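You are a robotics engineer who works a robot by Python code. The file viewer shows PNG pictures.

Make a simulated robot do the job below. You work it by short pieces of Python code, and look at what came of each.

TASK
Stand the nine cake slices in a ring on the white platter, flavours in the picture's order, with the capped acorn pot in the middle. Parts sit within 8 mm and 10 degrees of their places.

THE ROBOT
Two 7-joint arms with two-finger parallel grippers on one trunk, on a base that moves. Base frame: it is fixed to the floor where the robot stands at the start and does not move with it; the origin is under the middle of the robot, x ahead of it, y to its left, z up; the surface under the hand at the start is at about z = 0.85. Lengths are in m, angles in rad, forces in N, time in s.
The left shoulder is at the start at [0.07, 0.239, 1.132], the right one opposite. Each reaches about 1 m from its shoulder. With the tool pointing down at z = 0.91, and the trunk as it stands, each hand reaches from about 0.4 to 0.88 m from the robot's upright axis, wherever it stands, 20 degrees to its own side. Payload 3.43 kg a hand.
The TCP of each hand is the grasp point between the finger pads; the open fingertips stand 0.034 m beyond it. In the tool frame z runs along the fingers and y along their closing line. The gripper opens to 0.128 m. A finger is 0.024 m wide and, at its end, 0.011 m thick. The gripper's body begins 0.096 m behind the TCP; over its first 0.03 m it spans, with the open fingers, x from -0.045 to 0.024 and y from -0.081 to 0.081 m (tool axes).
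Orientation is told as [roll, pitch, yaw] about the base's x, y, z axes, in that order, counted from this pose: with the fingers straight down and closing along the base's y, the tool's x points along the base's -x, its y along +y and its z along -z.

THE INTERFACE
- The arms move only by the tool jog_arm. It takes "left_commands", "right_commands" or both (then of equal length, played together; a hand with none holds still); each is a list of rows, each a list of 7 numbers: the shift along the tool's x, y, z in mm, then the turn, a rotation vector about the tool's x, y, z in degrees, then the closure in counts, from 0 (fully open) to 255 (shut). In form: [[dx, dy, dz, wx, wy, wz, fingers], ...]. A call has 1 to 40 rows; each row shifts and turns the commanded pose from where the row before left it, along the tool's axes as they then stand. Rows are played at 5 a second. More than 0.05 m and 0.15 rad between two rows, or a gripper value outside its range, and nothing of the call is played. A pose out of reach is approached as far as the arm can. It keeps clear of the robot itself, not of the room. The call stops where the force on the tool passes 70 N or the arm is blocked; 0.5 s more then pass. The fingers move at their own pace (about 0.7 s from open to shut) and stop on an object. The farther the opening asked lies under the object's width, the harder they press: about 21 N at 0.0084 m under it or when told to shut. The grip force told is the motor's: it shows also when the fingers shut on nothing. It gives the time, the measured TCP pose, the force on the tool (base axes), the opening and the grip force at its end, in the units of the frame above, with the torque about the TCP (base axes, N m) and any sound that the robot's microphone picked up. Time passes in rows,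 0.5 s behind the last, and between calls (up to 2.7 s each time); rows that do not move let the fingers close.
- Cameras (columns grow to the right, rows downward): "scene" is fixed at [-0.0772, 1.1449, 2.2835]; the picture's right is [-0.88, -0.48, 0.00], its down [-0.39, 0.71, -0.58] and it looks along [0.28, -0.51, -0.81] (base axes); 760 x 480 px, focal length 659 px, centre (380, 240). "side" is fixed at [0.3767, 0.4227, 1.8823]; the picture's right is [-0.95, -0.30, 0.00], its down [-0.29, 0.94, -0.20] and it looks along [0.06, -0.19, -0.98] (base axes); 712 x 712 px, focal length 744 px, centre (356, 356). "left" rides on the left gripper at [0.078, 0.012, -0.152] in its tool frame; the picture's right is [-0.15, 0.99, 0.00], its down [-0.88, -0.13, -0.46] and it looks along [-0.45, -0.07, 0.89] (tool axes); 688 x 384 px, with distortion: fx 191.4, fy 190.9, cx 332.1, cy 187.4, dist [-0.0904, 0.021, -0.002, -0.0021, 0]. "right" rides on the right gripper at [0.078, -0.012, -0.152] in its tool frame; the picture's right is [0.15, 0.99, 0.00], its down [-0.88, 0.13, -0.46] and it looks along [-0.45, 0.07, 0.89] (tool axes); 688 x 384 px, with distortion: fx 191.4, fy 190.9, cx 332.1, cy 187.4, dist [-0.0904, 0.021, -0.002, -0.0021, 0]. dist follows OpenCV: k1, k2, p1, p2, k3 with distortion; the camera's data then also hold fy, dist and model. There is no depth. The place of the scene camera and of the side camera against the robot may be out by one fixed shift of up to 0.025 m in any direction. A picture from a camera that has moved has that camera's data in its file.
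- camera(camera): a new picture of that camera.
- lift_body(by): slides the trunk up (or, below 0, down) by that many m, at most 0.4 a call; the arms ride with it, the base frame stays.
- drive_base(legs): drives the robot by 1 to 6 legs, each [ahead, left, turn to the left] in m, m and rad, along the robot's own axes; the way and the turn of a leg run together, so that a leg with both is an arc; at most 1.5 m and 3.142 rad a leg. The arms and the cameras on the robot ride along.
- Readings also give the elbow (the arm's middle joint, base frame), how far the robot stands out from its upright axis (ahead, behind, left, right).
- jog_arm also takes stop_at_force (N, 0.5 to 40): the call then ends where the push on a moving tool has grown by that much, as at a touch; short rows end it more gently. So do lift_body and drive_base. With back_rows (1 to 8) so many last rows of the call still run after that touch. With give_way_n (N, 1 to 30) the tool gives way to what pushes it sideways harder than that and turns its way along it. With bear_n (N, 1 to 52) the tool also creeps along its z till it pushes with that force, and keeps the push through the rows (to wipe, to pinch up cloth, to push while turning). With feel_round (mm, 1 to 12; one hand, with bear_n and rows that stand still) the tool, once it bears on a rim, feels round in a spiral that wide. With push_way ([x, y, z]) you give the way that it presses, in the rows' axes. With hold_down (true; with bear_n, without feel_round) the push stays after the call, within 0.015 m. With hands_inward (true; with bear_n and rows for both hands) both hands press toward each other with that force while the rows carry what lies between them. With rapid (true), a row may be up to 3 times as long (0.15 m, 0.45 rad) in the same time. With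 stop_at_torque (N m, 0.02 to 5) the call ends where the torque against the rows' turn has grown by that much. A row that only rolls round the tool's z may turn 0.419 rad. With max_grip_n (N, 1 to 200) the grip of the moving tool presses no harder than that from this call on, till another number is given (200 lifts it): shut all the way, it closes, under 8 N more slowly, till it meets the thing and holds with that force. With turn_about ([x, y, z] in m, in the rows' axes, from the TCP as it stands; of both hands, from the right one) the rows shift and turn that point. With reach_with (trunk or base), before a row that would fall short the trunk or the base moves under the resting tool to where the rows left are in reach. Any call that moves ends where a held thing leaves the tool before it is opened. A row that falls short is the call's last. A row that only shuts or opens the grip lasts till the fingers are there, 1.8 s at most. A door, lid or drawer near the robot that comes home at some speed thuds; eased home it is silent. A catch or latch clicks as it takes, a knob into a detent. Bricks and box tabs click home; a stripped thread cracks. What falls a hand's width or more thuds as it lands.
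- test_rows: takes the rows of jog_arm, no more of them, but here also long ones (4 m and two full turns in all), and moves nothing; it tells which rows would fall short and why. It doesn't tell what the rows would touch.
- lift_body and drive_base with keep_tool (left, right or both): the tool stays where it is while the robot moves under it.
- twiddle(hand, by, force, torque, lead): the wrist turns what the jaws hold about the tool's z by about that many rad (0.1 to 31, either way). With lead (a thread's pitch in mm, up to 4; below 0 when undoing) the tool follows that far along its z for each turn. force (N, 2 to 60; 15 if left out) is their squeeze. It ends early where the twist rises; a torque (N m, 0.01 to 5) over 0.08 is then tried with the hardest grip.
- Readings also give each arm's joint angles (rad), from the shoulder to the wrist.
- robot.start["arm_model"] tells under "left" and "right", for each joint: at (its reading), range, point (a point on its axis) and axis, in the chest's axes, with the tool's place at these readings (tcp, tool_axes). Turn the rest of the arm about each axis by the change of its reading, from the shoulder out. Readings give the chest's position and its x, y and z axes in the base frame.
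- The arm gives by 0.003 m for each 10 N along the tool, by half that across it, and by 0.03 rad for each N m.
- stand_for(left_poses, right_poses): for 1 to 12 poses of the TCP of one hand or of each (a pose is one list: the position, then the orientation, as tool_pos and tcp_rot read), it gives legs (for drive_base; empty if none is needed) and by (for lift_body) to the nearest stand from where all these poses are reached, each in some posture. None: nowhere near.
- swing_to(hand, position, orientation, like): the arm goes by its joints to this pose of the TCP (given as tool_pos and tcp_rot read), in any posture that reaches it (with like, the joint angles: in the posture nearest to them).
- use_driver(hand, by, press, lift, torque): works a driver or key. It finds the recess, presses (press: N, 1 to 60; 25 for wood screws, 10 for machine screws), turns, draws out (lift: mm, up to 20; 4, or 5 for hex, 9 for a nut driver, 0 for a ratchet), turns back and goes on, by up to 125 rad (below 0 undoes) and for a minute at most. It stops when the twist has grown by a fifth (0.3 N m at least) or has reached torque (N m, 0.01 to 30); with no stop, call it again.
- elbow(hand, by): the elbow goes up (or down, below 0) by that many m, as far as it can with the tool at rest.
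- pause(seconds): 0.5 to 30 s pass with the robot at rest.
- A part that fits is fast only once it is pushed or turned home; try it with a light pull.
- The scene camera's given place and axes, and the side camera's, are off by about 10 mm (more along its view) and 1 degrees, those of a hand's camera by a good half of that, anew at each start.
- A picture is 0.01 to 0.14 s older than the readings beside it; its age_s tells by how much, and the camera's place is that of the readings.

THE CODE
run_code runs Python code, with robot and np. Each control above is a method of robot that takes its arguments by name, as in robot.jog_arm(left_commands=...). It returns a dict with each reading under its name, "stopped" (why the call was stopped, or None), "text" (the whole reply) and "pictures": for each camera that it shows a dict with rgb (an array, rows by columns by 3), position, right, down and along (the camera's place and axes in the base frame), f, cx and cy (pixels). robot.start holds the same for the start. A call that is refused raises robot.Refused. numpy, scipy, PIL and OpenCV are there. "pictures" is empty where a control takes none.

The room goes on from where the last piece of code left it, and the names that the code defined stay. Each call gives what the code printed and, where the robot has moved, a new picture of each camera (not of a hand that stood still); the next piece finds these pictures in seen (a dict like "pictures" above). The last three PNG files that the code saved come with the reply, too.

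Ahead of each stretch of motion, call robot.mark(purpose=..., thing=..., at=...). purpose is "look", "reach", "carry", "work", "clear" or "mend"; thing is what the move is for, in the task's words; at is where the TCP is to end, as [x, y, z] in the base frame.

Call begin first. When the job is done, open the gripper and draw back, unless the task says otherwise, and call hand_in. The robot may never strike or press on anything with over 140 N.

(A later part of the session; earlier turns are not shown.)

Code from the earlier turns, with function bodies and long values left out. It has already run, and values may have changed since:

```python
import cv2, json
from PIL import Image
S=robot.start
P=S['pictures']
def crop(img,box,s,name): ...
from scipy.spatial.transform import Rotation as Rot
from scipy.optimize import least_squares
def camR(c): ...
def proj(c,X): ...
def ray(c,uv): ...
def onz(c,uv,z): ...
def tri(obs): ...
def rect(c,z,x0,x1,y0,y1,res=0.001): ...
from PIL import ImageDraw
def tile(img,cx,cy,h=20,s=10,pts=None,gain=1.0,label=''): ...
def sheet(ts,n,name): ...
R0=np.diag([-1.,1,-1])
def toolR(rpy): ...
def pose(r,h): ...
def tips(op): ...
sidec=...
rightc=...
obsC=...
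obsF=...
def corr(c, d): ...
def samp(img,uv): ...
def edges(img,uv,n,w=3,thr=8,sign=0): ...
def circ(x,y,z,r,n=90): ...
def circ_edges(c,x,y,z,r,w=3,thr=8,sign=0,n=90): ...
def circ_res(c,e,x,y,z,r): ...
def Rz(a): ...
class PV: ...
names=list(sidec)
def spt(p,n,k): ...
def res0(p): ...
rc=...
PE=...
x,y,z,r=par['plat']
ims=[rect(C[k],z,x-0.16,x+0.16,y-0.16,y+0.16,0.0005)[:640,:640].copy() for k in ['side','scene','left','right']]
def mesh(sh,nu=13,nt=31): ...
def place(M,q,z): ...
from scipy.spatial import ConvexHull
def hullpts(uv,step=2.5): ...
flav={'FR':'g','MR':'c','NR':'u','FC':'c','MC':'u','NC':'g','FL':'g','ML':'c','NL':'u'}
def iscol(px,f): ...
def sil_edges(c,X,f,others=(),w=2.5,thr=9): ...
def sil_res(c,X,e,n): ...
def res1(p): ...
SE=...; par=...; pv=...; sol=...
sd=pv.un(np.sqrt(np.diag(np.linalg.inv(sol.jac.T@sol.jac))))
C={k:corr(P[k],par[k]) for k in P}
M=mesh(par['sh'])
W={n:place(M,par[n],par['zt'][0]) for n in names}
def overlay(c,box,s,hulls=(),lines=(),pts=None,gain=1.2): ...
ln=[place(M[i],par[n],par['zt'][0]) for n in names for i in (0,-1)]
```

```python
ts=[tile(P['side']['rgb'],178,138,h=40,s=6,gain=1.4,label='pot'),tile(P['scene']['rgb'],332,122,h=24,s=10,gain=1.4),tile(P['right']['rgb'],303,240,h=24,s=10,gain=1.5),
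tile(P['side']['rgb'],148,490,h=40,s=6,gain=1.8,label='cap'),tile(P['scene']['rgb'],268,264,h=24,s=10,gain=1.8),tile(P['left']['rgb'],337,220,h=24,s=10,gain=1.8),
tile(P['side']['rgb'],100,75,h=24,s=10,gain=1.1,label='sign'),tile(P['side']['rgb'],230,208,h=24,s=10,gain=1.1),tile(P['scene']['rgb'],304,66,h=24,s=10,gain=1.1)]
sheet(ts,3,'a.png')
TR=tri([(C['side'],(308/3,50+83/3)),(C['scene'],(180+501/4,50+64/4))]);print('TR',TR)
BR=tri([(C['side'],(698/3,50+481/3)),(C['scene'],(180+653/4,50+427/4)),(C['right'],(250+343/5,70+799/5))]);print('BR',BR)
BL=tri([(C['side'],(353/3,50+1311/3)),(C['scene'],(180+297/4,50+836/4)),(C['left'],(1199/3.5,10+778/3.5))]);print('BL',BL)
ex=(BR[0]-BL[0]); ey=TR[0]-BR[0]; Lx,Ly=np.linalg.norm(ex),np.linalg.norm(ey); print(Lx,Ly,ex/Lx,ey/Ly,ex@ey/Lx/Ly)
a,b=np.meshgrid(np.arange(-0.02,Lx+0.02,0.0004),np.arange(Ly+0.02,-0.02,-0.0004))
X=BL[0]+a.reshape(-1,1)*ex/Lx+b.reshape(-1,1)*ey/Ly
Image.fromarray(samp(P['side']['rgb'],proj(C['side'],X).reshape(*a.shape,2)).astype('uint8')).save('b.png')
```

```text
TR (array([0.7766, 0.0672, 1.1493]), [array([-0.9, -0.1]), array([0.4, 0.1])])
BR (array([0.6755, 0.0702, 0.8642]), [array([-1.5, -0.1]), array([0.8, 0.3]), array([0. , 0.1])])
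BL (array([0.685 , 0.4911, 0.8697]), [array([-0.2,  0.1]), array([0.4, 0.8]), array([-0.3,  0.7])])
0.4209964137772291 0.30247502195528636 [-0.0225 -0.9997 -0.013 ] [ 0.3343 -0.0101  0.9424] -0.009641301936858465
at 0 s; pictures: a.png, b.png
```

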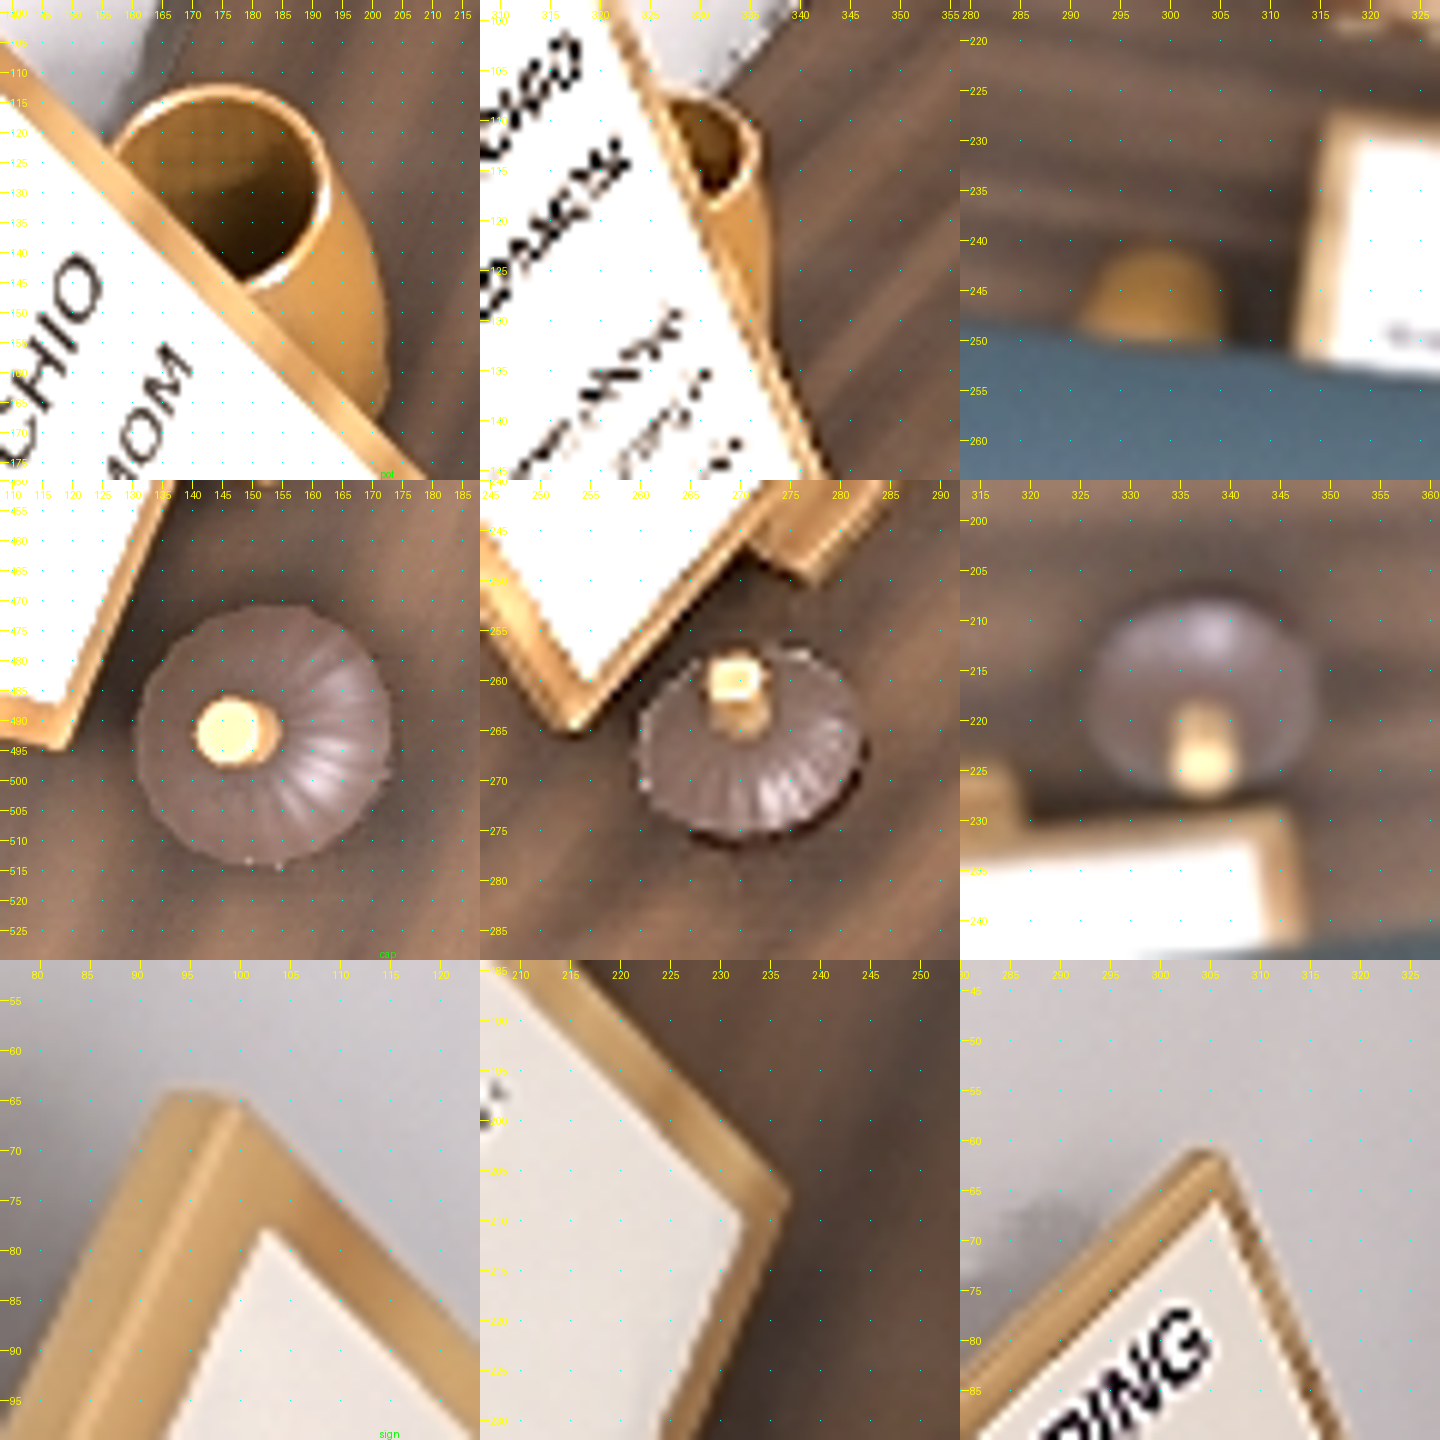

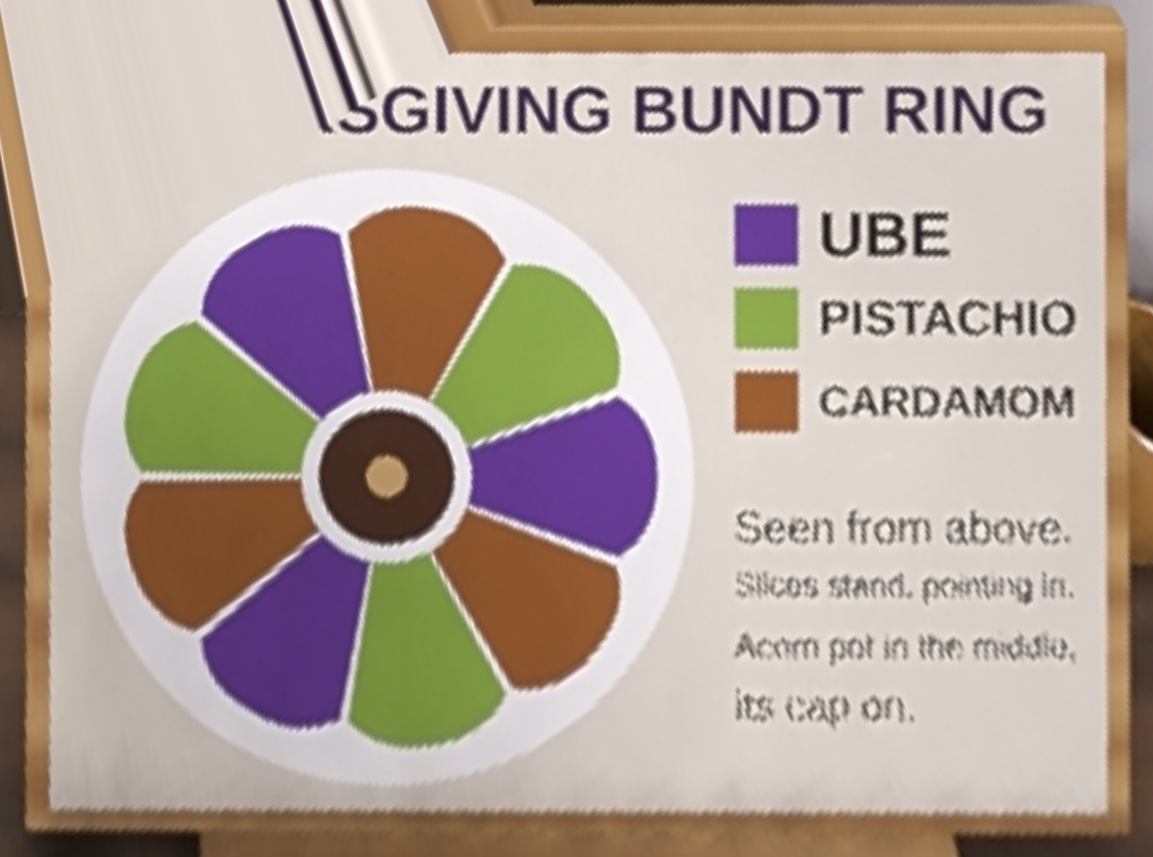

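```python
rimS=np.array([(157,123),(163,115.3),(175,111.7),(187,116.5),(193,128.5),(190,139.5),(181,146)]); rimC=np.array([(327,107),(332.5,108.3),(336,113),(334.5,117),(331.5,119.2)])
f=lambda v:np.r_[circ_res(C['side'],rimS,*v),circ_res(C['scene'],rimC,*v)]
s=least_squares(f,[0.77,0.0,0.94,0.025]); print('pot rim',s.x,s.fun); pot=s.x
print(onz(C['right'],[(299,240.5)],0.85))
capS=np.array([(130.3,492.5),(152,470.7),(173.3,492),(152,514.5)]); capC=np.array([(259.5,266.5),(282.3,266),(271,275)]); capL=np.array([(326,218.5),(348.5,217),(337.5,207.8)])
f=lambda v:np.r_[circ_res(C['side'],capS,*v),circ_res(C['scene'],capC,*v),circ_res(C['left'],capL,*v)]
s=least_squares(f,[0.64,0.48,0.86,0.03]); print('cap rim',s.x,s.fun)
print('knob top',tri([(C['side'],(146.2,491.8)),(C['scene'],(269.4,259.7)),(C['left'],(337.3,225.3))]))
print('knob base',tri([(C['side'],(149.2,492)),(C['scene'],(270.3,263.2)),(C['left'],(337.2,220.7))]))
AM=S['arm_model']
def fk(h,q,chest):
    m=AM[h]; R=np.eye(3); t=np.zeros(3); pts=[]
    for i in range(7):
        a=np.array(m['axis'][i]); a/=np.linalg.norm(a); p=np.array(m['point'][i])
        pts.append(R@p+t)
        Ri=Rot.from_rotvec(a*(q[i]-m['at'][i])).as_matrix()
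        t=t+R@(p-Ri@p); R=R@Ri
    cp,cR=chest
    return cp+cR@(R@m['tcp']+t), cR@R@np.array(m['tool_axes']).T, cp+np.array(pts)@cR.T
def chest_of(r): return np.array(r['chest position']),np.array(r['chest axes']).T
def ik(h,p,R,q0,chest):
    lo,hi=np.array(AM[h]['range']).T
    def f(q):
        a,B,_=fk(h,q,chest); return np.r_[(a-p)*10,Rot.from_matrix(B@R.T).as_rotvec()*2,(q-q0)*0.01]
    s=least_squares(f,np.clip(q0,lo+1e-3,hi-1e-3),bounds=(lo,hi)); return s.x,np.linalg.norm(s.fun[:6])
def yawR(d): return Rz(np.radians(d))@R0
def follow(h,wps,q,chest,p0,y0):
    for p,y in wps:
        p=np.array(p)
        for s in np.linspace(0,1,6)[1:]: q,e=ik(h,p0+(p-p0)*s,yawR(y0+(y-y0)*s),q,chest)
        p0,y0=p,y; print(p,round(y),np.round(q,2),round(e,3),fk(h,q,chest)[2][3])
    return q
ch=chest_of(S); qL=np.array(S['left_joint angles']); qR=np.array(S['right_joint angles'])
G={n:place(np.array([0.074,0,0]),par[n],0.9)[0] for n in names}
for n in names: print(n,end=' '); follow('left',[(G[n],-90)],qL,ch,np.array(S['left_tool_pos']),0)
cx,cy=par['plat'][:2]
for th in range(-170,190,40): print(th,end=' '); follow('left',[((cx+0.078*np.cos(np.radians(th)),cy+0.078*np.sin(np.radians(th)),0.905),0)],qL,ch,np.array(S['left_tool_pos']),0)
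follow('left',[((0.35,0.2,1.03),-90),((0.77,0,0.96),-90)],qL,ch,np.array(S['left_tool_pos']),0)
follow('right',[((0.55,-0.35,1.15),0),((0.77,0,0.96),90),((0.4,0.484,1.1),90),((0.4,0.484,0.96),90)],qR,ch,np.array(S['right_tool_pos']),0)
```

```text
pot rim [0.768  0.0092 0.9403 0.0268] [-0.4431  0.3394  0.321  -0.4106 -0.4366  0.2216 -0.0222  0.1787  0.1931  0.2477  0.2623  0.2645]
[[0.7429 0.0094 0.85  ]]
cap rim [0.6399 0.4839 0.8644 0.0289] [ 0.0551  0.1185 -0.0153  0.088   0.096   0.0177 -0.5778 -0.4511 -0.1796  0.6201]
knob top (array([0.6397, 0.4837, 0.8933]), [array([-0.1, -0. ]), array([ 0.1, -0. ]), array([ 0., -0.])])
knob base (array([0.6401, 0.4836, 0.8759]), [array([ 0.2, -0. ]), array([0. , 0.2]), array([-0.1,  0.3])])
FR [ 0.5543 -0.0385  0.9   ] -90 [-1.15  2.57  1.08  2.1   1.7  -0.77 -0.14] 1.301 [0.4187 0.4485 1.2703]
MR [ 0.4475 -0.0323  0.9   ] -90 [-1.15  2.57  1.12  2.29  1.66 -0.82  0.07] 1.132 [0.4185 0.448  1.2715]
NR [ 0.34   -0.0258  0.9   ] -90 [-1.15  2.57  1.16  2.5   1.6  -0.82  0.29] 1.125 [0.4183 0.4476 1.2727]
FC [0.561  0.0734 0.9   ] -90 [-1.15  2.57  1.05  2.02  1.76 -0.97 -0.25] 0.583 [0.4189 0.449  1.2693]
MC [0.4536 0.0798 0.9   ] -90 [-1.15  2.57  1.1   2.27  1.69 -1.04  0.02] 0.381 [0.4187 0.4484 1.2707]
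NC [0.3469 0.0858 0.9   ] -90 [-1.15  2.57  1.14  2.51  1.63 -1.04  0.28] 0.38 [0.4185 0.4479 1.2719]
FL [0.5674 0.1854 0.9   ] -90 [-1.11  2.57  0.93  1.91  1.84 -1.11 -0.42] 0.0 [0.4139 0.4507 1.2789]
ML [0.4605 0.1917 0.9   ] -90 [-0.93  2.57  0.75  2.26  1.76 -0.92 -0.17] 0.0 [0.3821 0.4541 1.3343]
NL [0.3532 0.1981 0.9   ] -90 [-0.87  2.57  0.71  2.51  1.69 -0.88  0.04] 0.16 [0.3698 0.4549 1.3514]
-170 [0.3215 0.4701 0.905 ] 0 [ 0.3   1.9  -0.51  2.42  1.64 -1.2   0.71] 0.0 [0.0605 0.6495 1.2596]
-130 [0.3482 0.4238 0.905 ] 0 [-0.15  1.8   0.03  2.44  1.62 -1.31  0.89] 0.0 [0.1172 0.6561 1.2253]
-90 [0.3983 0.4056 0.905 ] 0 [-0.47  2.02  0.23  2.34  1.69 -1.1   0.9 ] 0.0 [0.1852 0.6219 1.2899]
-50 [0.4485 0.4238 0.905 ] 0 [-0.56  2.09  0.28  2.18  1.77 -1.06  0.77] 0.0 [0.2137 0.6072 1.3011]
-10 [0.4752 0.4701 0.905 ] 0 [-0.57  2.05  0.27  2.03  1.81 -1.09  0.6 ] 0.0 [0.2078 0.6146 1.2893]
30 [0.4659 0.5226 0.905 ] 0 [-0.46  1.94  0.2   1.96  1.79 -1.18  0.47] 0.0 [0.1713 0.636  1.2624]
70 [0.425  0.5569 0.905 ] 0 [-0.09  1.75 -0.04  1.99  1.68 -1.37  0.42] 0.0 [0.1095 0.6611 1.2039]
110 [0.3717 0.5569 0.905 ] 0 [ 0.27  1.88 -0.51  2.12  1.72 -1.22  0.4 ] 0.0 [0.0663 0.6522 1.2509]
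150 [0.3308 0.5226 0.905 ] 0 [ 0.36  1.95 -0.64  2.29  1.69 -1.16  0.51] 0.0 [0.0443 0.6442 1.2733]
[0.35 0.2  1.03] -90 [-0.54  2.46  0.85  2.51  2.11 -1.05 -0.18] 0.0 [0.2674 0.4897 1.4196]
[0.77 0.   0.96] -90 [-1.15  2.57  1.1   1.7   1.83 -0.78 -0.53] 1.636 [0.4187 0.4483 1.2707]
[ 0.55 -0.35  1.15] 0 [ 1.92  0.92 -1.37  1.71 -1.27  2.01 -2.26] 0.0 [ 0.3342 -0.5621  1.2349]
[0.77 0.   0.96] 90 [ 2.01  0.12 -2.21  1.53 -1.57  0.91 -3.  ] 1.191 [ 0.4653 -0.2645  1.2982]
[0.4   0.484 1.1  ] 90 [ 2.06 -0.4  -1.56  1.29 -1.14  1.08 -3.  ] 1.24 [ 0.4062 -0.042   1.3122]
[0.4   0.484 0.96 ] 90 [ 1.69 -0.4  -1.57  1.36 -1.5   1.1  -2.94] 1.255 [ 0.449  -0.042   1.1767]
at 0 s; pictures: none, as the robot has not moved
```

```python
def rows_from(p0,R0_,poses):
    rows=[];p,R=p0,R0_
    for pp,RR,g in poses:
        pp=np.array(pp,float)
        rows.append([*(R.T@(pp-p)*1000),*np.degrees(Rot.from_matrix(R.T@RR).as_rotvec()),float(g)]); p,R=pp,RR
    return [[float(v) for v in r] for r in rows]
pL,RL=pose(S,'left'); pR,RR_=pose(S,'right')
r=robot.test_rows(left_commands=rows_from(pL,RL,[((0.435,0.5,1.1),yawR(0),0),((0.56,0.19,1.02),yawR(-90),0),((0.56,0.19,0.9),yawR(-90),0),((0.35,0.2,0.9),yawR(-90),0),((0.34,-0.03,0.9),yawR(-90),0),((0.55,-0.04,0.9),yawR(-90),0),((0.77,0.01,0.96),yawR(-90),0)]),
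 right_commands=rows_from(pR,RR_,[((0.45,-0.4,1.2),yawR(0),0)]*7))
print(r['text'])
hp=np.pi/2
L=[[*G[n],0,0,-hp] for n in ('FR','NR','NL','FL','NC')]+[[0.398,0.56,0.905,0,0,0],[0.32,0.47,0.905,0,0,-hp],[0.64,0.484,0.91,0,0,0]]
L=[[float(v) for v in l] for l in L]
print(robot.stand_for(left_poses=L)['text'])
print(robot.stand_for(left_poses=L+[[0.768,0.009,0.95,0,0,-hp]])['text'])
print(robot.stand_for(left_poses=L,right_poses=[[0.768,0.009,0.95,0,0,hp],[0.398,0.484,0.95,0,0,hp]])['text'])
```

```text
left hand would fall short: row 4, 5, 6, 7 (row 4: joint 4 at its end (1 is at the shoulder); short by 0.028 m and 0.0 rad; another posture of the arm reaches the last pose; with reach_with the robot looks for a place from which the rows are in reach)
legs: []
by: 0.2
legs: [[0.15, 0.0, 0.0]]
by: 0.3
legs: [[0.075, 0.0, 0.0], [0.0, 0.0, 0.524]]
by: 0.1
at 0 s; pictures: scene, side
```

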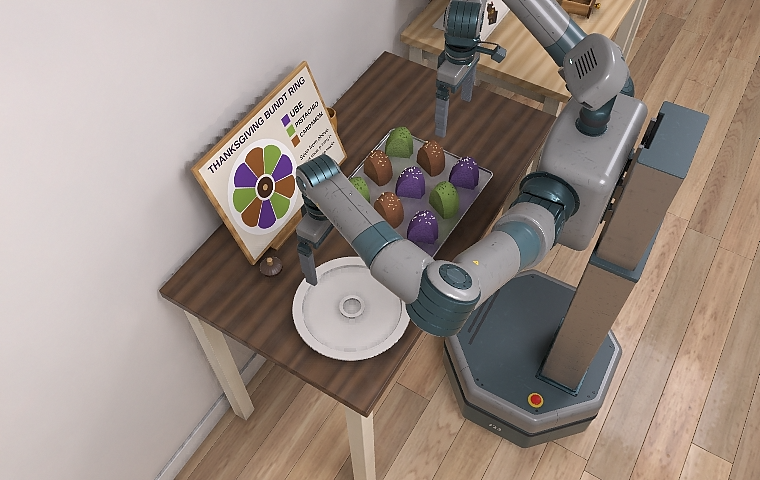

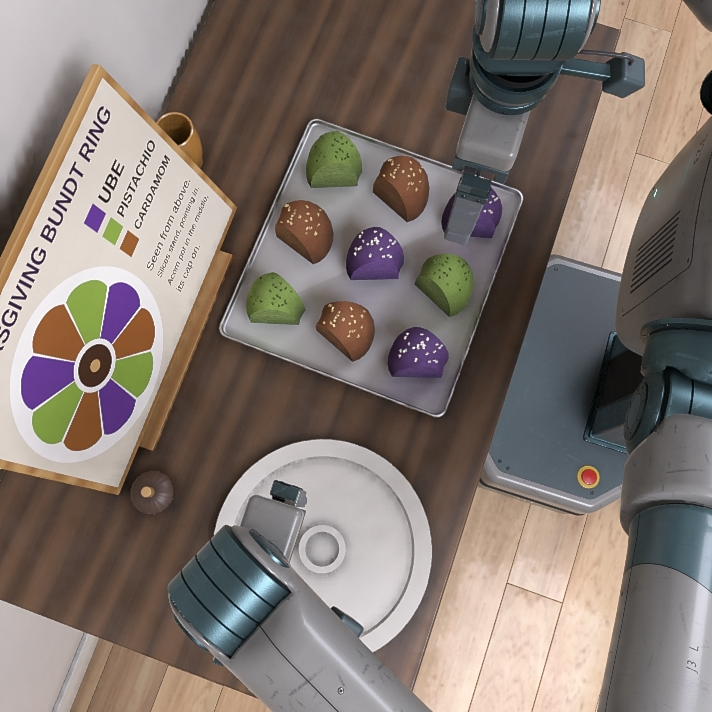

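```python
def unit(v): v=np.array(v,float); return v/np.linalg.norm(v)
def rv(a,t): return Rot.from_rotvec(unit(a)*t).as_matrix()
def ang(a,u,v):
    u=u-a*(a@u); v=v-a*(a@v); return np.arctan2(a@np.cross(u,v),u@v)
def dec3(a1,a2,a3,R):
    t=R@a3; c=a1@a2
    al=(c*(a2@a3)-a1@t)/(c*c-1); be=(c*(a1@t)-a2@a3)/(c*c-1); n=np.cross(a1,a2)
    g2=max((1-al*al-be*be-2*al*be*c)/(n@n),0); out=[]
    for s in(1,-1):
        z=al*a1+be*a2+s*np.sqrt(g2)*n; t2=ang(a2,a3,z); t1=ang(a1,z,t)
        R3=(rv(a1,t1)@rv(a2,t2)).T@R; u=unit(np.cross(a3,a2)); out.append(np.array([t1,t2,ang(a3,u,R3@u)]))
    return out
def allik(h,p,R,chest,step=4):
    m=AM[h]; A=[unit(a) for a in m['axis']]; Pt=np.array(m['point']); at=np.array(m['at']); lo,hi=np.array(m['range']).T; mid=(lo+hi)/2
    cp,cR=chest; p=cR.T@(np.array(p)-cp); R=cR.T@R; Rd=R@np.array(m['tool_axes'])
    w=p+Rd@(Pt[5]-m['tcp']); sh=Pt[1]; D=np.linalg.norm(w-sh)
    qs=np.linspace(0.45,2.9,60); wf=lambda q:Pt[3]+rv(A[3],q-at[3])@(Pt[5]-Pt[3])-sh
    ds=np.array([np.linalg.norm(wf(q)) for q in qs])
    if D>ds.max(): return []
    q4=np.interp(D,ds[::-1],qs[::-1]); w0=wf(q4); Ra=Rot.align_vectors([w-sh],[w0])[0].as_matrix(); out=[]
    for ps in np.radians(np.arange(0,360,step)):
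        Ru=rv(w-sh,ps)@Ra; el=cp+cR@(sh+Ru@(Pt[3]-sh))
        if el[2]<1.05: continue
        for s in dec3(A[0],A[1],A[2],Ru):
            for t in dec3(A[4],A[5],A[6],(Ru@rv(A[3],q4-at[3])).T@Rd):
                q=at+np.r_[s,q4-at[3],t]; q=(q-mid+np.pi)%(2*np.pi)-np.pi+mid
                mg=np.minimum(q-lo,hi-q)
                if mg.min()>0 and np.sign(q[5])==np.sign(at[5]): out.append((mg.min()+0.01*np.log(mg).sum(),q,el))
    return out
keys={'FR':(G['FR'],-90),'NR':(G['NR'],-90),'NL':(G['NL'],-90),'NLup':(G['NL']+[0,0,.1],-90),'NCup':(G['NC']+[0,0,.1],-90),'FL':(G['FL'],-90),'plat':((0.35,0.42,1.0),0),'platL':((0.37,0.56,0.9),0),'platN':((0.32,0.5,0.9),0),'cap':((0.64,0.484,0.91),0),'pot':((0.768,0.009,0.95),-90)}
for dz in (0.1,0.2,0.3):
    print('dz',dz)
    for k,(p,y) in keys.items():
        o=allik('left',p,yawR(y),(ch[0]+[0,0,dz],ch[1]))
        txt=k.ljust(6)
        for br in (1,0):
            oo=[s for s in o if (s[1][1]>hp)==br]
            if oo: b=max(oo,key=lambda s:s[0]); txt+=' | %d n=%d %s el %s'%(br,len(oo),np.round(b[1],2),np.round(b[2],2))
        print(txt)
```

```text
dz 0.1
FR     | 0 n=24 [ 1.49  0.19 -1.72  1.67  1.48 -1.41 -0.08] el [0.49 0.29 1.19]
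NR     | 0 n=24 [ 1.43  0.16 -1.75  2.27  1.33 -1.51  0.56] el [0.49 0.27 1.16]
NL    
NLup  
NCup   | 0 n=24 [ 1.69  0.46 -1.68  2.5   1.59 -1.46  0.46] el [0.47 0.4  1.27]
FL     | 0 n=19 [ 1.53  0.68 -1.78  1.88  1.47 -1.36 -0.35] el [0.42 0.48 1.21]
plat   | 1 n=18 [-0.21  1.88  0.01  2.45  1.62 -1.21  0.9 ] el [0.13 0.65 1.35] | 0 n=34 [ 0.81  1.52 -0.77  2.45  1.58 -1.62  0.91] el [0.12 0.67 1.22]
platL  | 1 n=22 [ 0.55  1.68 -0.93  2.08  1.47 -1.2   0.45] el [0.07 0.67 1.26] | 0 n=36 [-0.67  1.37  0.53  2.08  1.36 -1.52  0.4 ] el [0.05 0.66 1.16]
platN  | 1 n=24 [ 0.41  1.75 -0.88  2.32  1.37 -1.12  0.69] el [0.07 0.67 1.29] | 0 n=35 [-0.57  1.19  0.51  2.32  1.28 -1.72  0.53] el [0.02 0.64 1.1 ]
cap    | 1 n=6 [-1.08  2.46  0.28  1.42  2.31 -0.8   0.16] el [0.38 0.5  1.37] | 0 n=43 [ 1.61  1.   -1.88  1.42  1.64 -1.31  0.41] el [0.33 0.58 1.23]
pot    | 0 n=42 [ 1.49  0.01 -1.52  0.75  1.48 -1.54 -0.83] el [0.5  0.21 1.2 ]
dz 0.2
FR     | 0 n=26 [ 1.27  0.18 -1.69  1.57  1.27 -1.4  -0.14] el [0.48 0.28 1.2 ]
NR     | 0 n=24 [ 1.13  0.2  -1.76  2.16  1.06 -1.59  0.43] el [0.45 0.29 1.15]
NL     | 0 n=18 [ 0.93  0.83 -1.53  2.41  0.96 -1.59 -0.01] el [0.32 0.53 1.15]
NLup  
NCup   | 0 n=23 [ 1.41  0.47 -1.75  2.45  1.28 -1.52  0.44] el [0.46 0.4  1.26]
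FL     | 0 n=22 [ 1.34  0.64 -1.77  1.78  1.31 -1.28 -0.38] el [0.42 0.47 1.24]
plat   | 1 n=16 [-0.64  1.92  0.08  2.41  1.31 -0.97  1.04] el [0.19 0.64 1.43] | 0 n=32 [ 0.52  1.48 -0.8   2.41  1.3  -1.44  0.91] el [0.12 0.66 1.29]
platL  | 1 n=20 [-0.72  1.72  0.01  1.98  1.36 -0.87  0.54] el [0.14 0.66 1.36] | 0 n=41 [ 0.44  1.56 -1.01  1.98  1.31 -1.06  0.49] el [0.1  0.67 1.31]
platN  | 1 n=19 [-0.26  1.62 -0.44  2.21  1.15 -1.    0.76] el [0.1  0.67 1.33] | 0 n=38 [-0.55  1.18  0.21  2.21  1.08 -1.48  0.51] el [0.01 0.64 1.18]
cap    | 0 n=58 [ 1.38  0.95 -1.79  1.32  1.55 -1.18  0.38] el [0.34 0.57 1.27]
pot    | 0 n=43 [ 1.35 -0.04 -1.51  0.61  1.38 -1.43 -0.91] el [0.49 0.19 1.24]
dz 0.3
FR     | 0 n=40 [ 1.02  0.15 -1.56  1.39  1.04 -1.41 -0.29] el [0.43 0.27 1.21]
NR     | 0 n=26 [ 1.02  0.2  -1.89  1.98  0.9  -1.44  0.34] el [0.43 0.29 1.2 ]
NL     | 0 n=23 [ 0.87  0.8  -1.7   2.21  0.79 -1.39 -0.05] el [0.31 0.52 1.22]
NLup   | 0 n=20 [ 0.93  0.83 -1.53  2.41  0.96 -1.59 -0.01] el [0.32 0.53 1.25]
NCup   | 0 n=22 [ 1.09  0.5  -1.72  2.33  1.   -1.59  0.28] el [0.41 0.42 1.25]
FL     | 0 n=35 [ 1.15  0.59 -1.75  1.61  1.18 -1.19 -0.44] el [0.41 0.45 1.27]
plat   | 1 n=12 [-1.05  2.23  0.02  2.28  0.88 -0.56  1.5 ] el [0.31 0.58 1.53] | 0 n=32 [ 0.59  1.4  -1.16  2.28  1.08 -1.26  0.93] el [0.14 0.66 1.35]
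platL  | 0 n=54 [ 0.2   1.38 -0.88  1.81  1.17 -0.99  0.46] el [0.11 0.66 1.33]
platN  | 0 n=50 [ 0.32  1.43 -1.15  2.03  0.99 -0.94  0.76] el [0.11 0.66 1.35]
cap    | 0 n=71 [ 1.11  0.86 -1.58  1.13  1.44 -1.12  0.3 ] el [0.34 0.54 1.3 ]
pot
at 0 s; pictures: none, as the robot has not moved
```

```python
for nm,o in {'NR':[('side',(200+1287/4,100+372/4)),('scene',(180+1249/4,50+493/4)),('right',(250+103/5,70+68/5)),('left',(98/3.5,10+316/3.5))],
 'FR':[('side',(200+452/4,100+80/4)),('right',(250+66/5,70+672/5))],'NL':[('side',(200+962/4,100+1264/4)),('right',(250+822/5,70+225/5)),('left',(695/3.5,10+254/3.5))],
 'FL':[('side',(200+82/4,100+930/4)),('right',(250+622/5,70+770/5))]}.items(): print(nm,tri([(C[k],uv) for k,uv in o]))
print('skirting',onz(C['scene'],[(172,478),(228,408)],0.0)); print('table back',onz(C['scene'],[(160,291),(385,51)],0.85))
HIST=[S]
def show(r,h='left'):
    HIST.append(r)
    print('t',r['time_s'],'stop',r['stopped'],'pos',r[h+'_tool_pos'],'rot',np.round(np.degrees(r[h+'_tcp_rot']),2),'F',r[h+'_wrist_force'],'T',r[h+'_torque'],'open',r[h+'_opening'],'grip',r[h+'_gripper_force'])
    print('   q',r[h+'_joint angles'],'el',r[h+'_elbow'],'chest',r['chest position'],[ (k,r[k]) for k in r if 'sound' in k])
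robot.mark(purpose='reach',thing='pistachio cake slice',at=[0.4353,0.5013,1.0989])
r=robot.lift_body(by=0.3,keep_tool='left'); show(r); print(r['text'])
```

```text
NR (array([ 0.2781, -0.0872,  0.8582]), [array([0.4, 0.8]), array([0.5, 0.2]), array([-0.1,  0.5]), array([0.1, 0.9])])
FR (array([ 0.6095, -0.1068,  0.8568]), [array([-0. , -0.2]), array([ 0.1, -0. ])])
NL (array([0.2972, 0.2645, 0.8558]), [array([1.2, 0.4]), array([-0.4,  0.9]), array([ 0. , -0.3])])
FL (array([0.6308, 0.245 , 0.8574]), [array([-0.6, -1. ]), array([ 0.4, -0.4])])
skirting [[0.8736 0.9395 0.    ]
 [0.8602 0.6493 0.    ]]
table back [[ 0.8468  0.6761  0.85  ]
 [ 0.816  -0.4175  0.85  ]]
t 5.1 stop None pos [0.4364, 0.5029, 1.0993] rot [-0.06  0.11  0.06] F [-0.6, -0.3, 0.9] T [-0.01, 0.03, -0.03] open 0.1277 grip 0.0
   q [-0.689, 1.915, 0.183, 2.063, 1.566, -0.979, 0.646] el [0.1906, 0.6426, 1.5256] chest [0.0051, 0.0029, 1.4297] []
time_s: 5.1
left_tool_pos: [0.4364, 0.5029, 1.0993]
left_tcp_rot: [-0.001, 0.002, 0.001]
left_wrist_force: [-0.6, -0.3, 0.9]
left_torque: [-0.01, 0.03, -0.03]
left_opening: 0.1277
left_gripper_force: 0.0
left_joint angles: [-0.689, 1.915, 0.183, 2.063, 1.566, -0.979, 0.646]
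left_elbow: [0.1906, 0.6426, 1.5256]
right_tool_pos: [0.357, 0.0625, 1.4965]
right_tcp_rot: [-0.001, 0.001, 0.001]
right_wrist_force: [0.0, 0.0, 0.7]
right_torque: [-0.03, -0.03, 0.0]
right_opening: 0.1279
right_gripper_force: 0.1
right_joint angles: [2.15, 0.134, -1.295, 1.874, -0.913, 1.693, -1.278]
right_elbow: [0.4256, -0.2677, 1.6736]
trunk travel left (down, up): [-0.912, 0.028]
robot x, y, heading: [-0.0046, 0.0048, 0.003]
stands out: [0.512, 0.299, 0.728, 0.333]
chest position: [0.0051, 0.0029, 1.4297]
chest axes: [[1.0, 0.0, -0.0032], [0.0, 1.0, -0.0022], [0.0032, 0.0022, 1.0]]
at 5 s; pictures: scene, right, side
```

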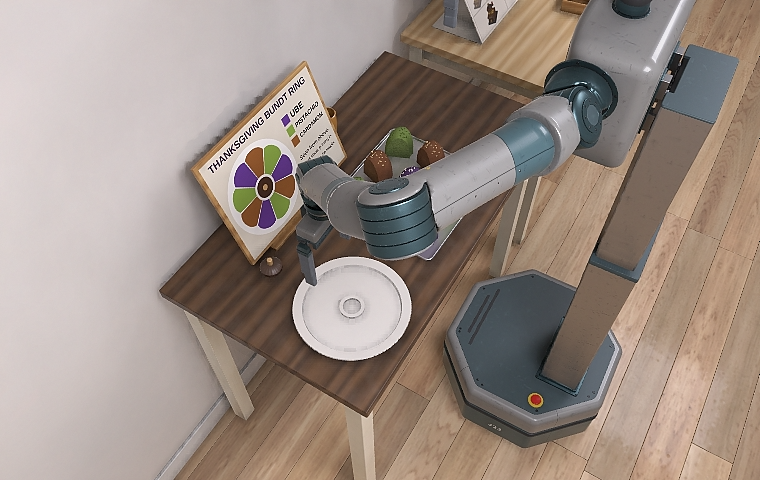

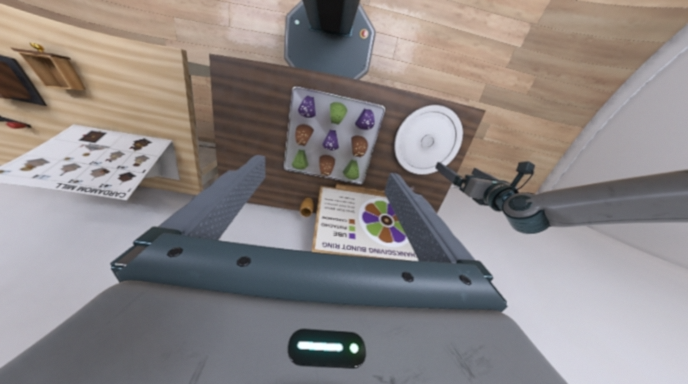

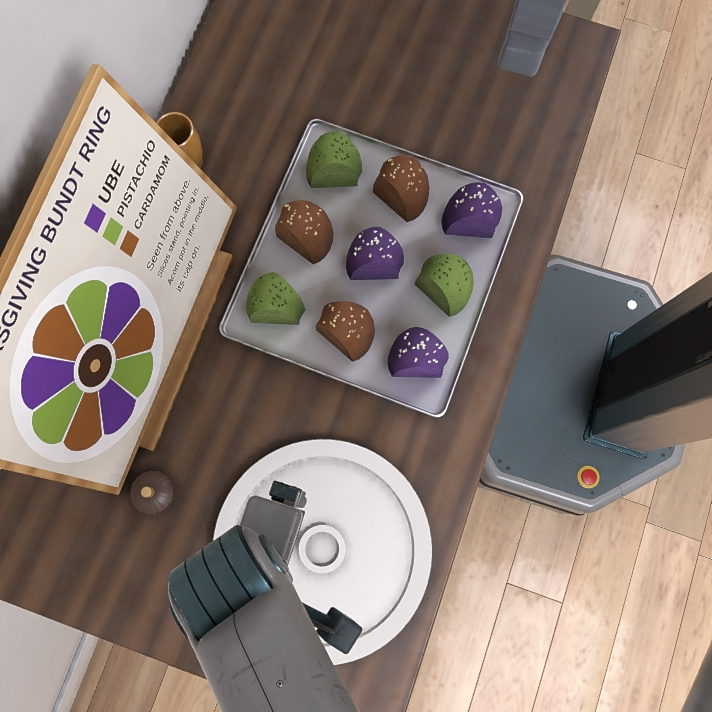

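```python
P1={k:seen[k] for k in seen}; r1=r
ch=chest_of(r); q0=np.array(r['left_joint angles'])
tp=np.r_[G['FL'][:2],1.0]; ty=-90+np.degrees(par['FL'][2])
o=[s for s in allik('left',tp,yawR(ty),ch) if s[1][1]<hp]
for s in o[::3]: print(np.round(s[1],2),s[2])
q1=max(o,key=lambda s:s[0])[1]; print(q1)
for s in np.linspace(0,1,11):
    a,B,pts=fk('left',q0+(q1-q0)*s,ch); print(a,B[:,2],pts[3],pts[5])
print(robot.test_rows(left_commands=rows_from(*pose(r,'left'),[(tp,yawR(ty),0),((0.56,0.19,0.9),yawR(-90),0),((0.47,0.42,1.0),yawR(-140),0),((0.35,0.2,1.01),yawR(-90),0),((0.34,-0.03,0.9),yawR(-90),0),((0.55,-0.04,0.9),yawR(-90),0)]))['text'])
```

```text
[ 1.45  0.62 -1.95  1.79  1.37 -1.16 -0.42] [0.4347 0.4634 1.3755]
[ 1.61  0.55 -2.18  1.79  1.46 -0.99 -0.39] [0.4515 0.441  1.4248]
[ 1.73  0.45 -2.39  1.79  1.56 -0.81 -0.37] [0.4652 0.4082 1.469 ]
[ 0.62  0.41 -0.67  1.79  0.74 -2.   -0.87] [0.3264 0.3918 1.119 ]
[ 0.73  0.51 -0.87  1.79  0.89 -1.87 -0.74] [0.3457 0.4285 1.1578]
[ 0.87  0.59 -1.09  1.79  1.03 -1.72 -0.63] [0.3664 0.4554 1.2032]
[ 1.04  0.64 -1.34  1.79  1.14 -1.56 -0.55] [0.3877 0.4714 1.2532]
[ 1.22  0.66 -1.6   1.79  1.24 -1.39 -0.48] [0.4088 0.4758 1.3057]
[ 1.4   0.63 -1.86  1.79  1.34 -1.22 -0.43] [0.4286 0.4685 1.3583]
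[ 1.3406  0.6453 -1.7774  1.787   1.3067 -1.2794 -0.4469]
[0.435  0.4995 1.1016] [ 0.0004  0.0002 -1.    ] [0.1921 0.6413 1.5255] [0.4349 0.4995 1.3376]
[0.411  0.5343 1.0858] [ 0.0108 -0.0267 -0.9996] [0.1436 0.6585 1.496 ] [0.4084 0.5406 1.3218]
[0.3926 0.5409 1.0562] [ 0.0128 -0.0848 -0.9963] [0.1114 0.6673 1.4517] [0.3895 0.5609 1.2914]
[0.3863 0.521  1.0199] [ 0.0082 -0.1613 -0.9869] [0.0994 0.6677 1.3991] [0.3843 0.5591 1.2528]
[0.394  0.4794 0.9851] [-0.005  -0.2399 -0.9708] [0.1093 0.6597 1.346 ] [0.3951 0.536  1.2142]
[0.4134 0.4227 0.959 ] [-0.0285 -0.3033 -0.9525] [0.1398 0.6438 1.2998] [0.4201 0.4943 1.1838]
[0.4399 0.359  0.9453] [-0.0597 -0.3357 -0.9401] [0.1874 0.6206 1.2674] [0.454  0.4383 1.1672]
[0.4693 0.2968 0.9442] [-0.089  -0.3247 -0.9417] [0.2464 0.5908 1.2537] [0.4903 0.3735 1.1665]
[0.4994 0.2436 0.9539] [-0.1003 -0.2637 -0.9594] [0.3099 0.5555 1.2615] [0.5231 0.3059 1.1803]
[0.5312 0.2054 0.9723] [-0.0751 -0.153  -0.9854] [0.3708 0.5157 1.2913] [0.549  0.2415 1.2048]
[0.5675 0.1855 1.    ] [-0. -0. -1.] [0.4222 0.4723 1.3409] [0.5675 0.1855 1.236 ]
left hand would fall short: row 1, 2, 3, 4, 5, 6 (row 1: joint 1, 2 at its end (1 is at the shoulder); short by 0.13 m and 0.593 rad; another posture of the arm reaches the last pose; with reach_with the robot looks for a place from which the rows are in reach)
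at 5 s; pictures: scene, side
```

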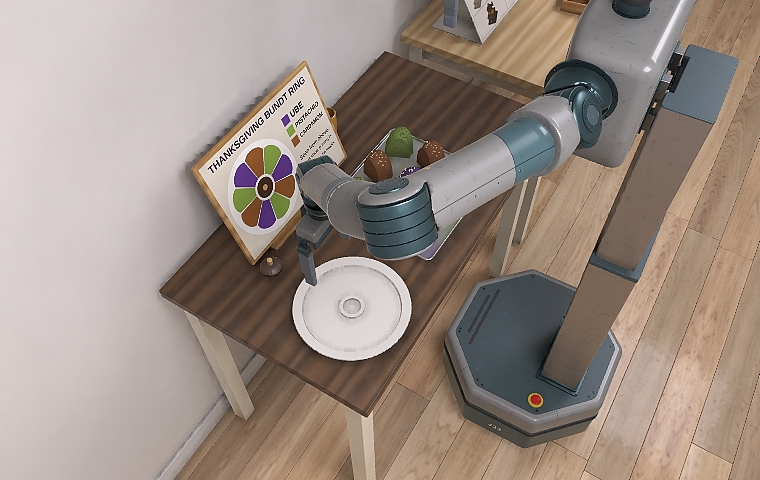

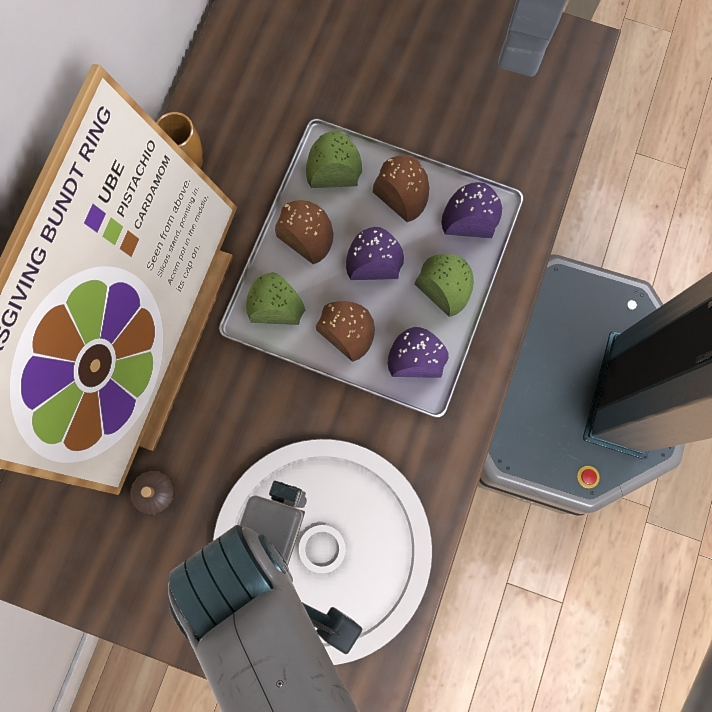

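```python
tp=np.r_[G['FL'][:2],1.08]
o=[s for s in allik('left',tp,yawR(ty),ch) if s[1][1]<hp]
q1=max(o,key=lambda s:s[0])[1]; print(q1)
zs=[]
for s in np.linspace(0,1,11):
    a,B,pts=fk('left',q0+(q1-q0)*s,ch); zs.append((a+tips(0.128)@B.T)[:,2].min())
print(np.round(zs,3))
if min(zs)>0.96:
    robot.mark(purpose='reach',thing='pistachio cake slice',at=[float(v) for v in tp])
    r=robot.swing_to(hand='left',position=[float(v) for v in tp],orientation=[0,0,float(np.radians(ty))],like=[float(v) for v in q1]); show(r); print(tp,ty)
```

```text
[ 1.482   0.6737 -1.7628  1.8721  1.428  -1.3564 -0.4264]
[1.068 1.055 1.027 0.992 0.961 0.94  0.935 0.946 0.97  1.003 1.046]
at 5 s; pictures: none, as the robot has not moved
```

```python
robot.mark(purpose='reach',thing='pistachio cake slice',at=[float(v) for v in tp])
try:
    r=robot.swing_to(hand='left',position=[float(v) for v in tp],orientation=[0,0,float(np.radians(ty))],like=[float(v) for v in q1]); show(r); print(tp,ty)
except robot.Refused as e: print('refused',e)
```

```text
t 12.4 stop None pos [0.5677, 0.186, 1.0792] rot [ -0.06   0.   -94.37] F [0.9, 0.3, -0.2] T [0.0, -0.01, 0.02] open 0.1277 grip 0.0
   q [1.452, 0.681, -1.721, 1.883, 1.41, -1.388, -0.422] el [0.4177, 0.4839, 1.3876] chest [0.0062, 0.0021, 1.4303] []
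[0.5674 0.1854 1.08  ] -94.35001946971875
at 12 s; pictures: scene, left, side
```

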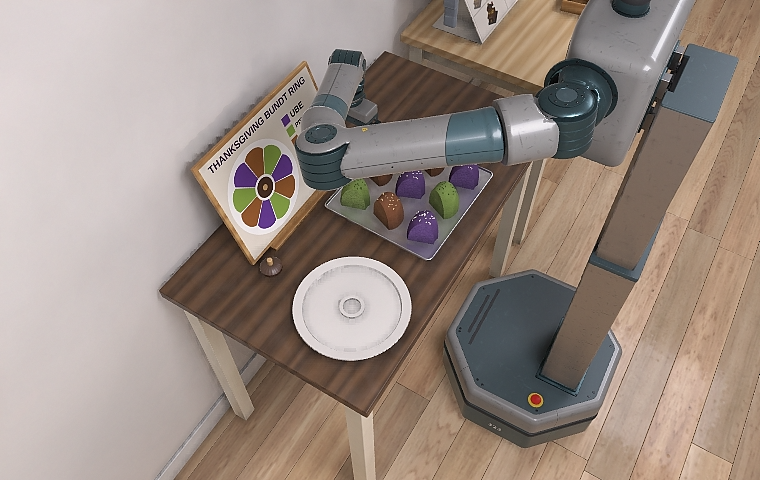

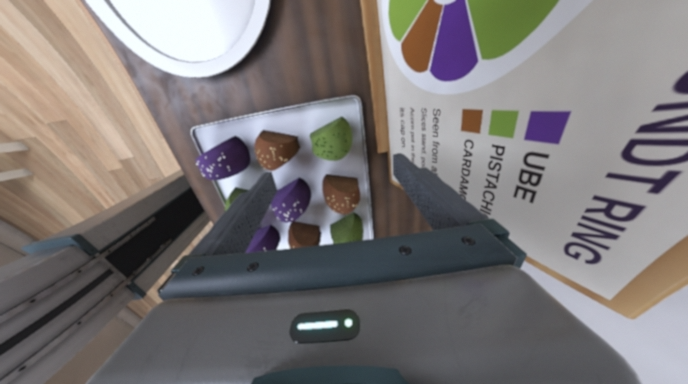

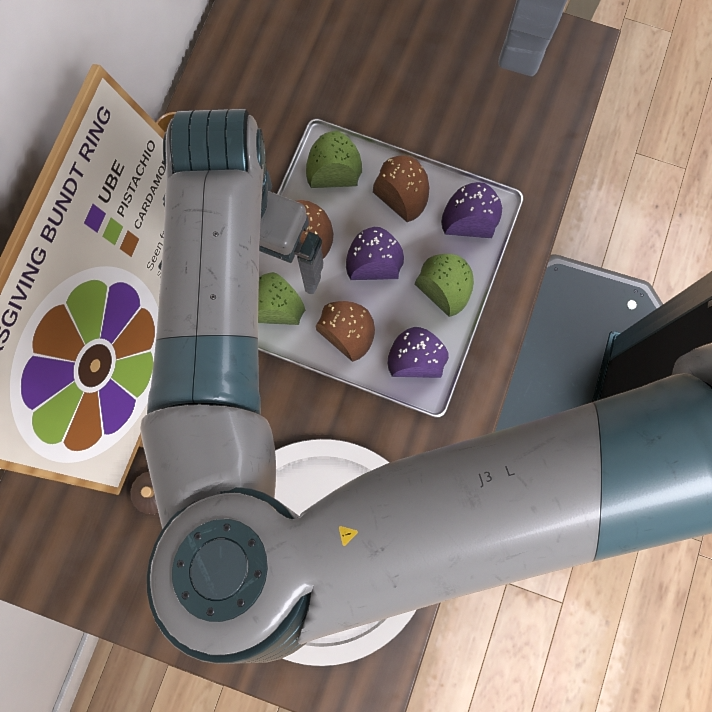

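```python
P2={k:seen[k] for k in seen}; r2=r
p,R=pose(r,'left'); print(R.T@(P2['left']['position']-p),'\n',camR(P2['left'])@R)
rr=robot.camera(camera='left'); print(rr.keys()); c=rr['pictures']['left']; print(R.T@(c['position']-p)); print(np.abs(c['rgb'].astype(int)-P2['left']['rgb']).mean())
c=corr(P2['left'],par['left'])
overlay(c,(80,0,440,270),4,W.values(),[circ(*par['plat'])],p+tips(0.128)@R.T).save('a.png')
overlay(C['side'],(270,190,350,310),8,[],[],p+(tips(0.128)*[0.87,1,1])@R.T).save('b.png')
print(robot.test_rows(left_commands=rows_from(*pose(r,'left'),[((0.56,0.19,0.9),yawR(-90),0),((0.56,0.19,1.0),yawR(-90),0),((0.45,0.42,1.0),yawR(-140),0),((0.45,0.42,0.9),yawR(-140),0),((0.35,0.2,1.01),yawR(-90),0),((0.33,0.52,1.0),yawR(60),0),((0.33,0.52,0.9),yawR(60),0),((0.34,-0.03,1.01),yawR(-90),0),((0.34,-0.03,0.9),yawR(-90),0),((0.55,-0.04,0.9),yawR(-90),0),((0.37,0.56,1.0),yawR(-160),0),((0.37,0.56,0.9),yawR(-160),0),((0.46,0.19,1.0),yawR(-90),0),((0.47,0.47,0.9),yawR(80),0)]))['text'])
```

```text
[ 0.0765  0.0113 -0.153 ] 
 [[-0.146   0.9893  0.0005]
 [-0.8802 -0.1296 -0.4565]
 [-0.4515 -0.0671  0.8897]]
dict_keys(['stopped', 'text', 'taken', 'pictures'])
[ 0.0765  0.0113 -0.153 ]
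0.8004103076550387
every row is in reach
at 12 s; pictures: scene, side, a.png, b.png
```

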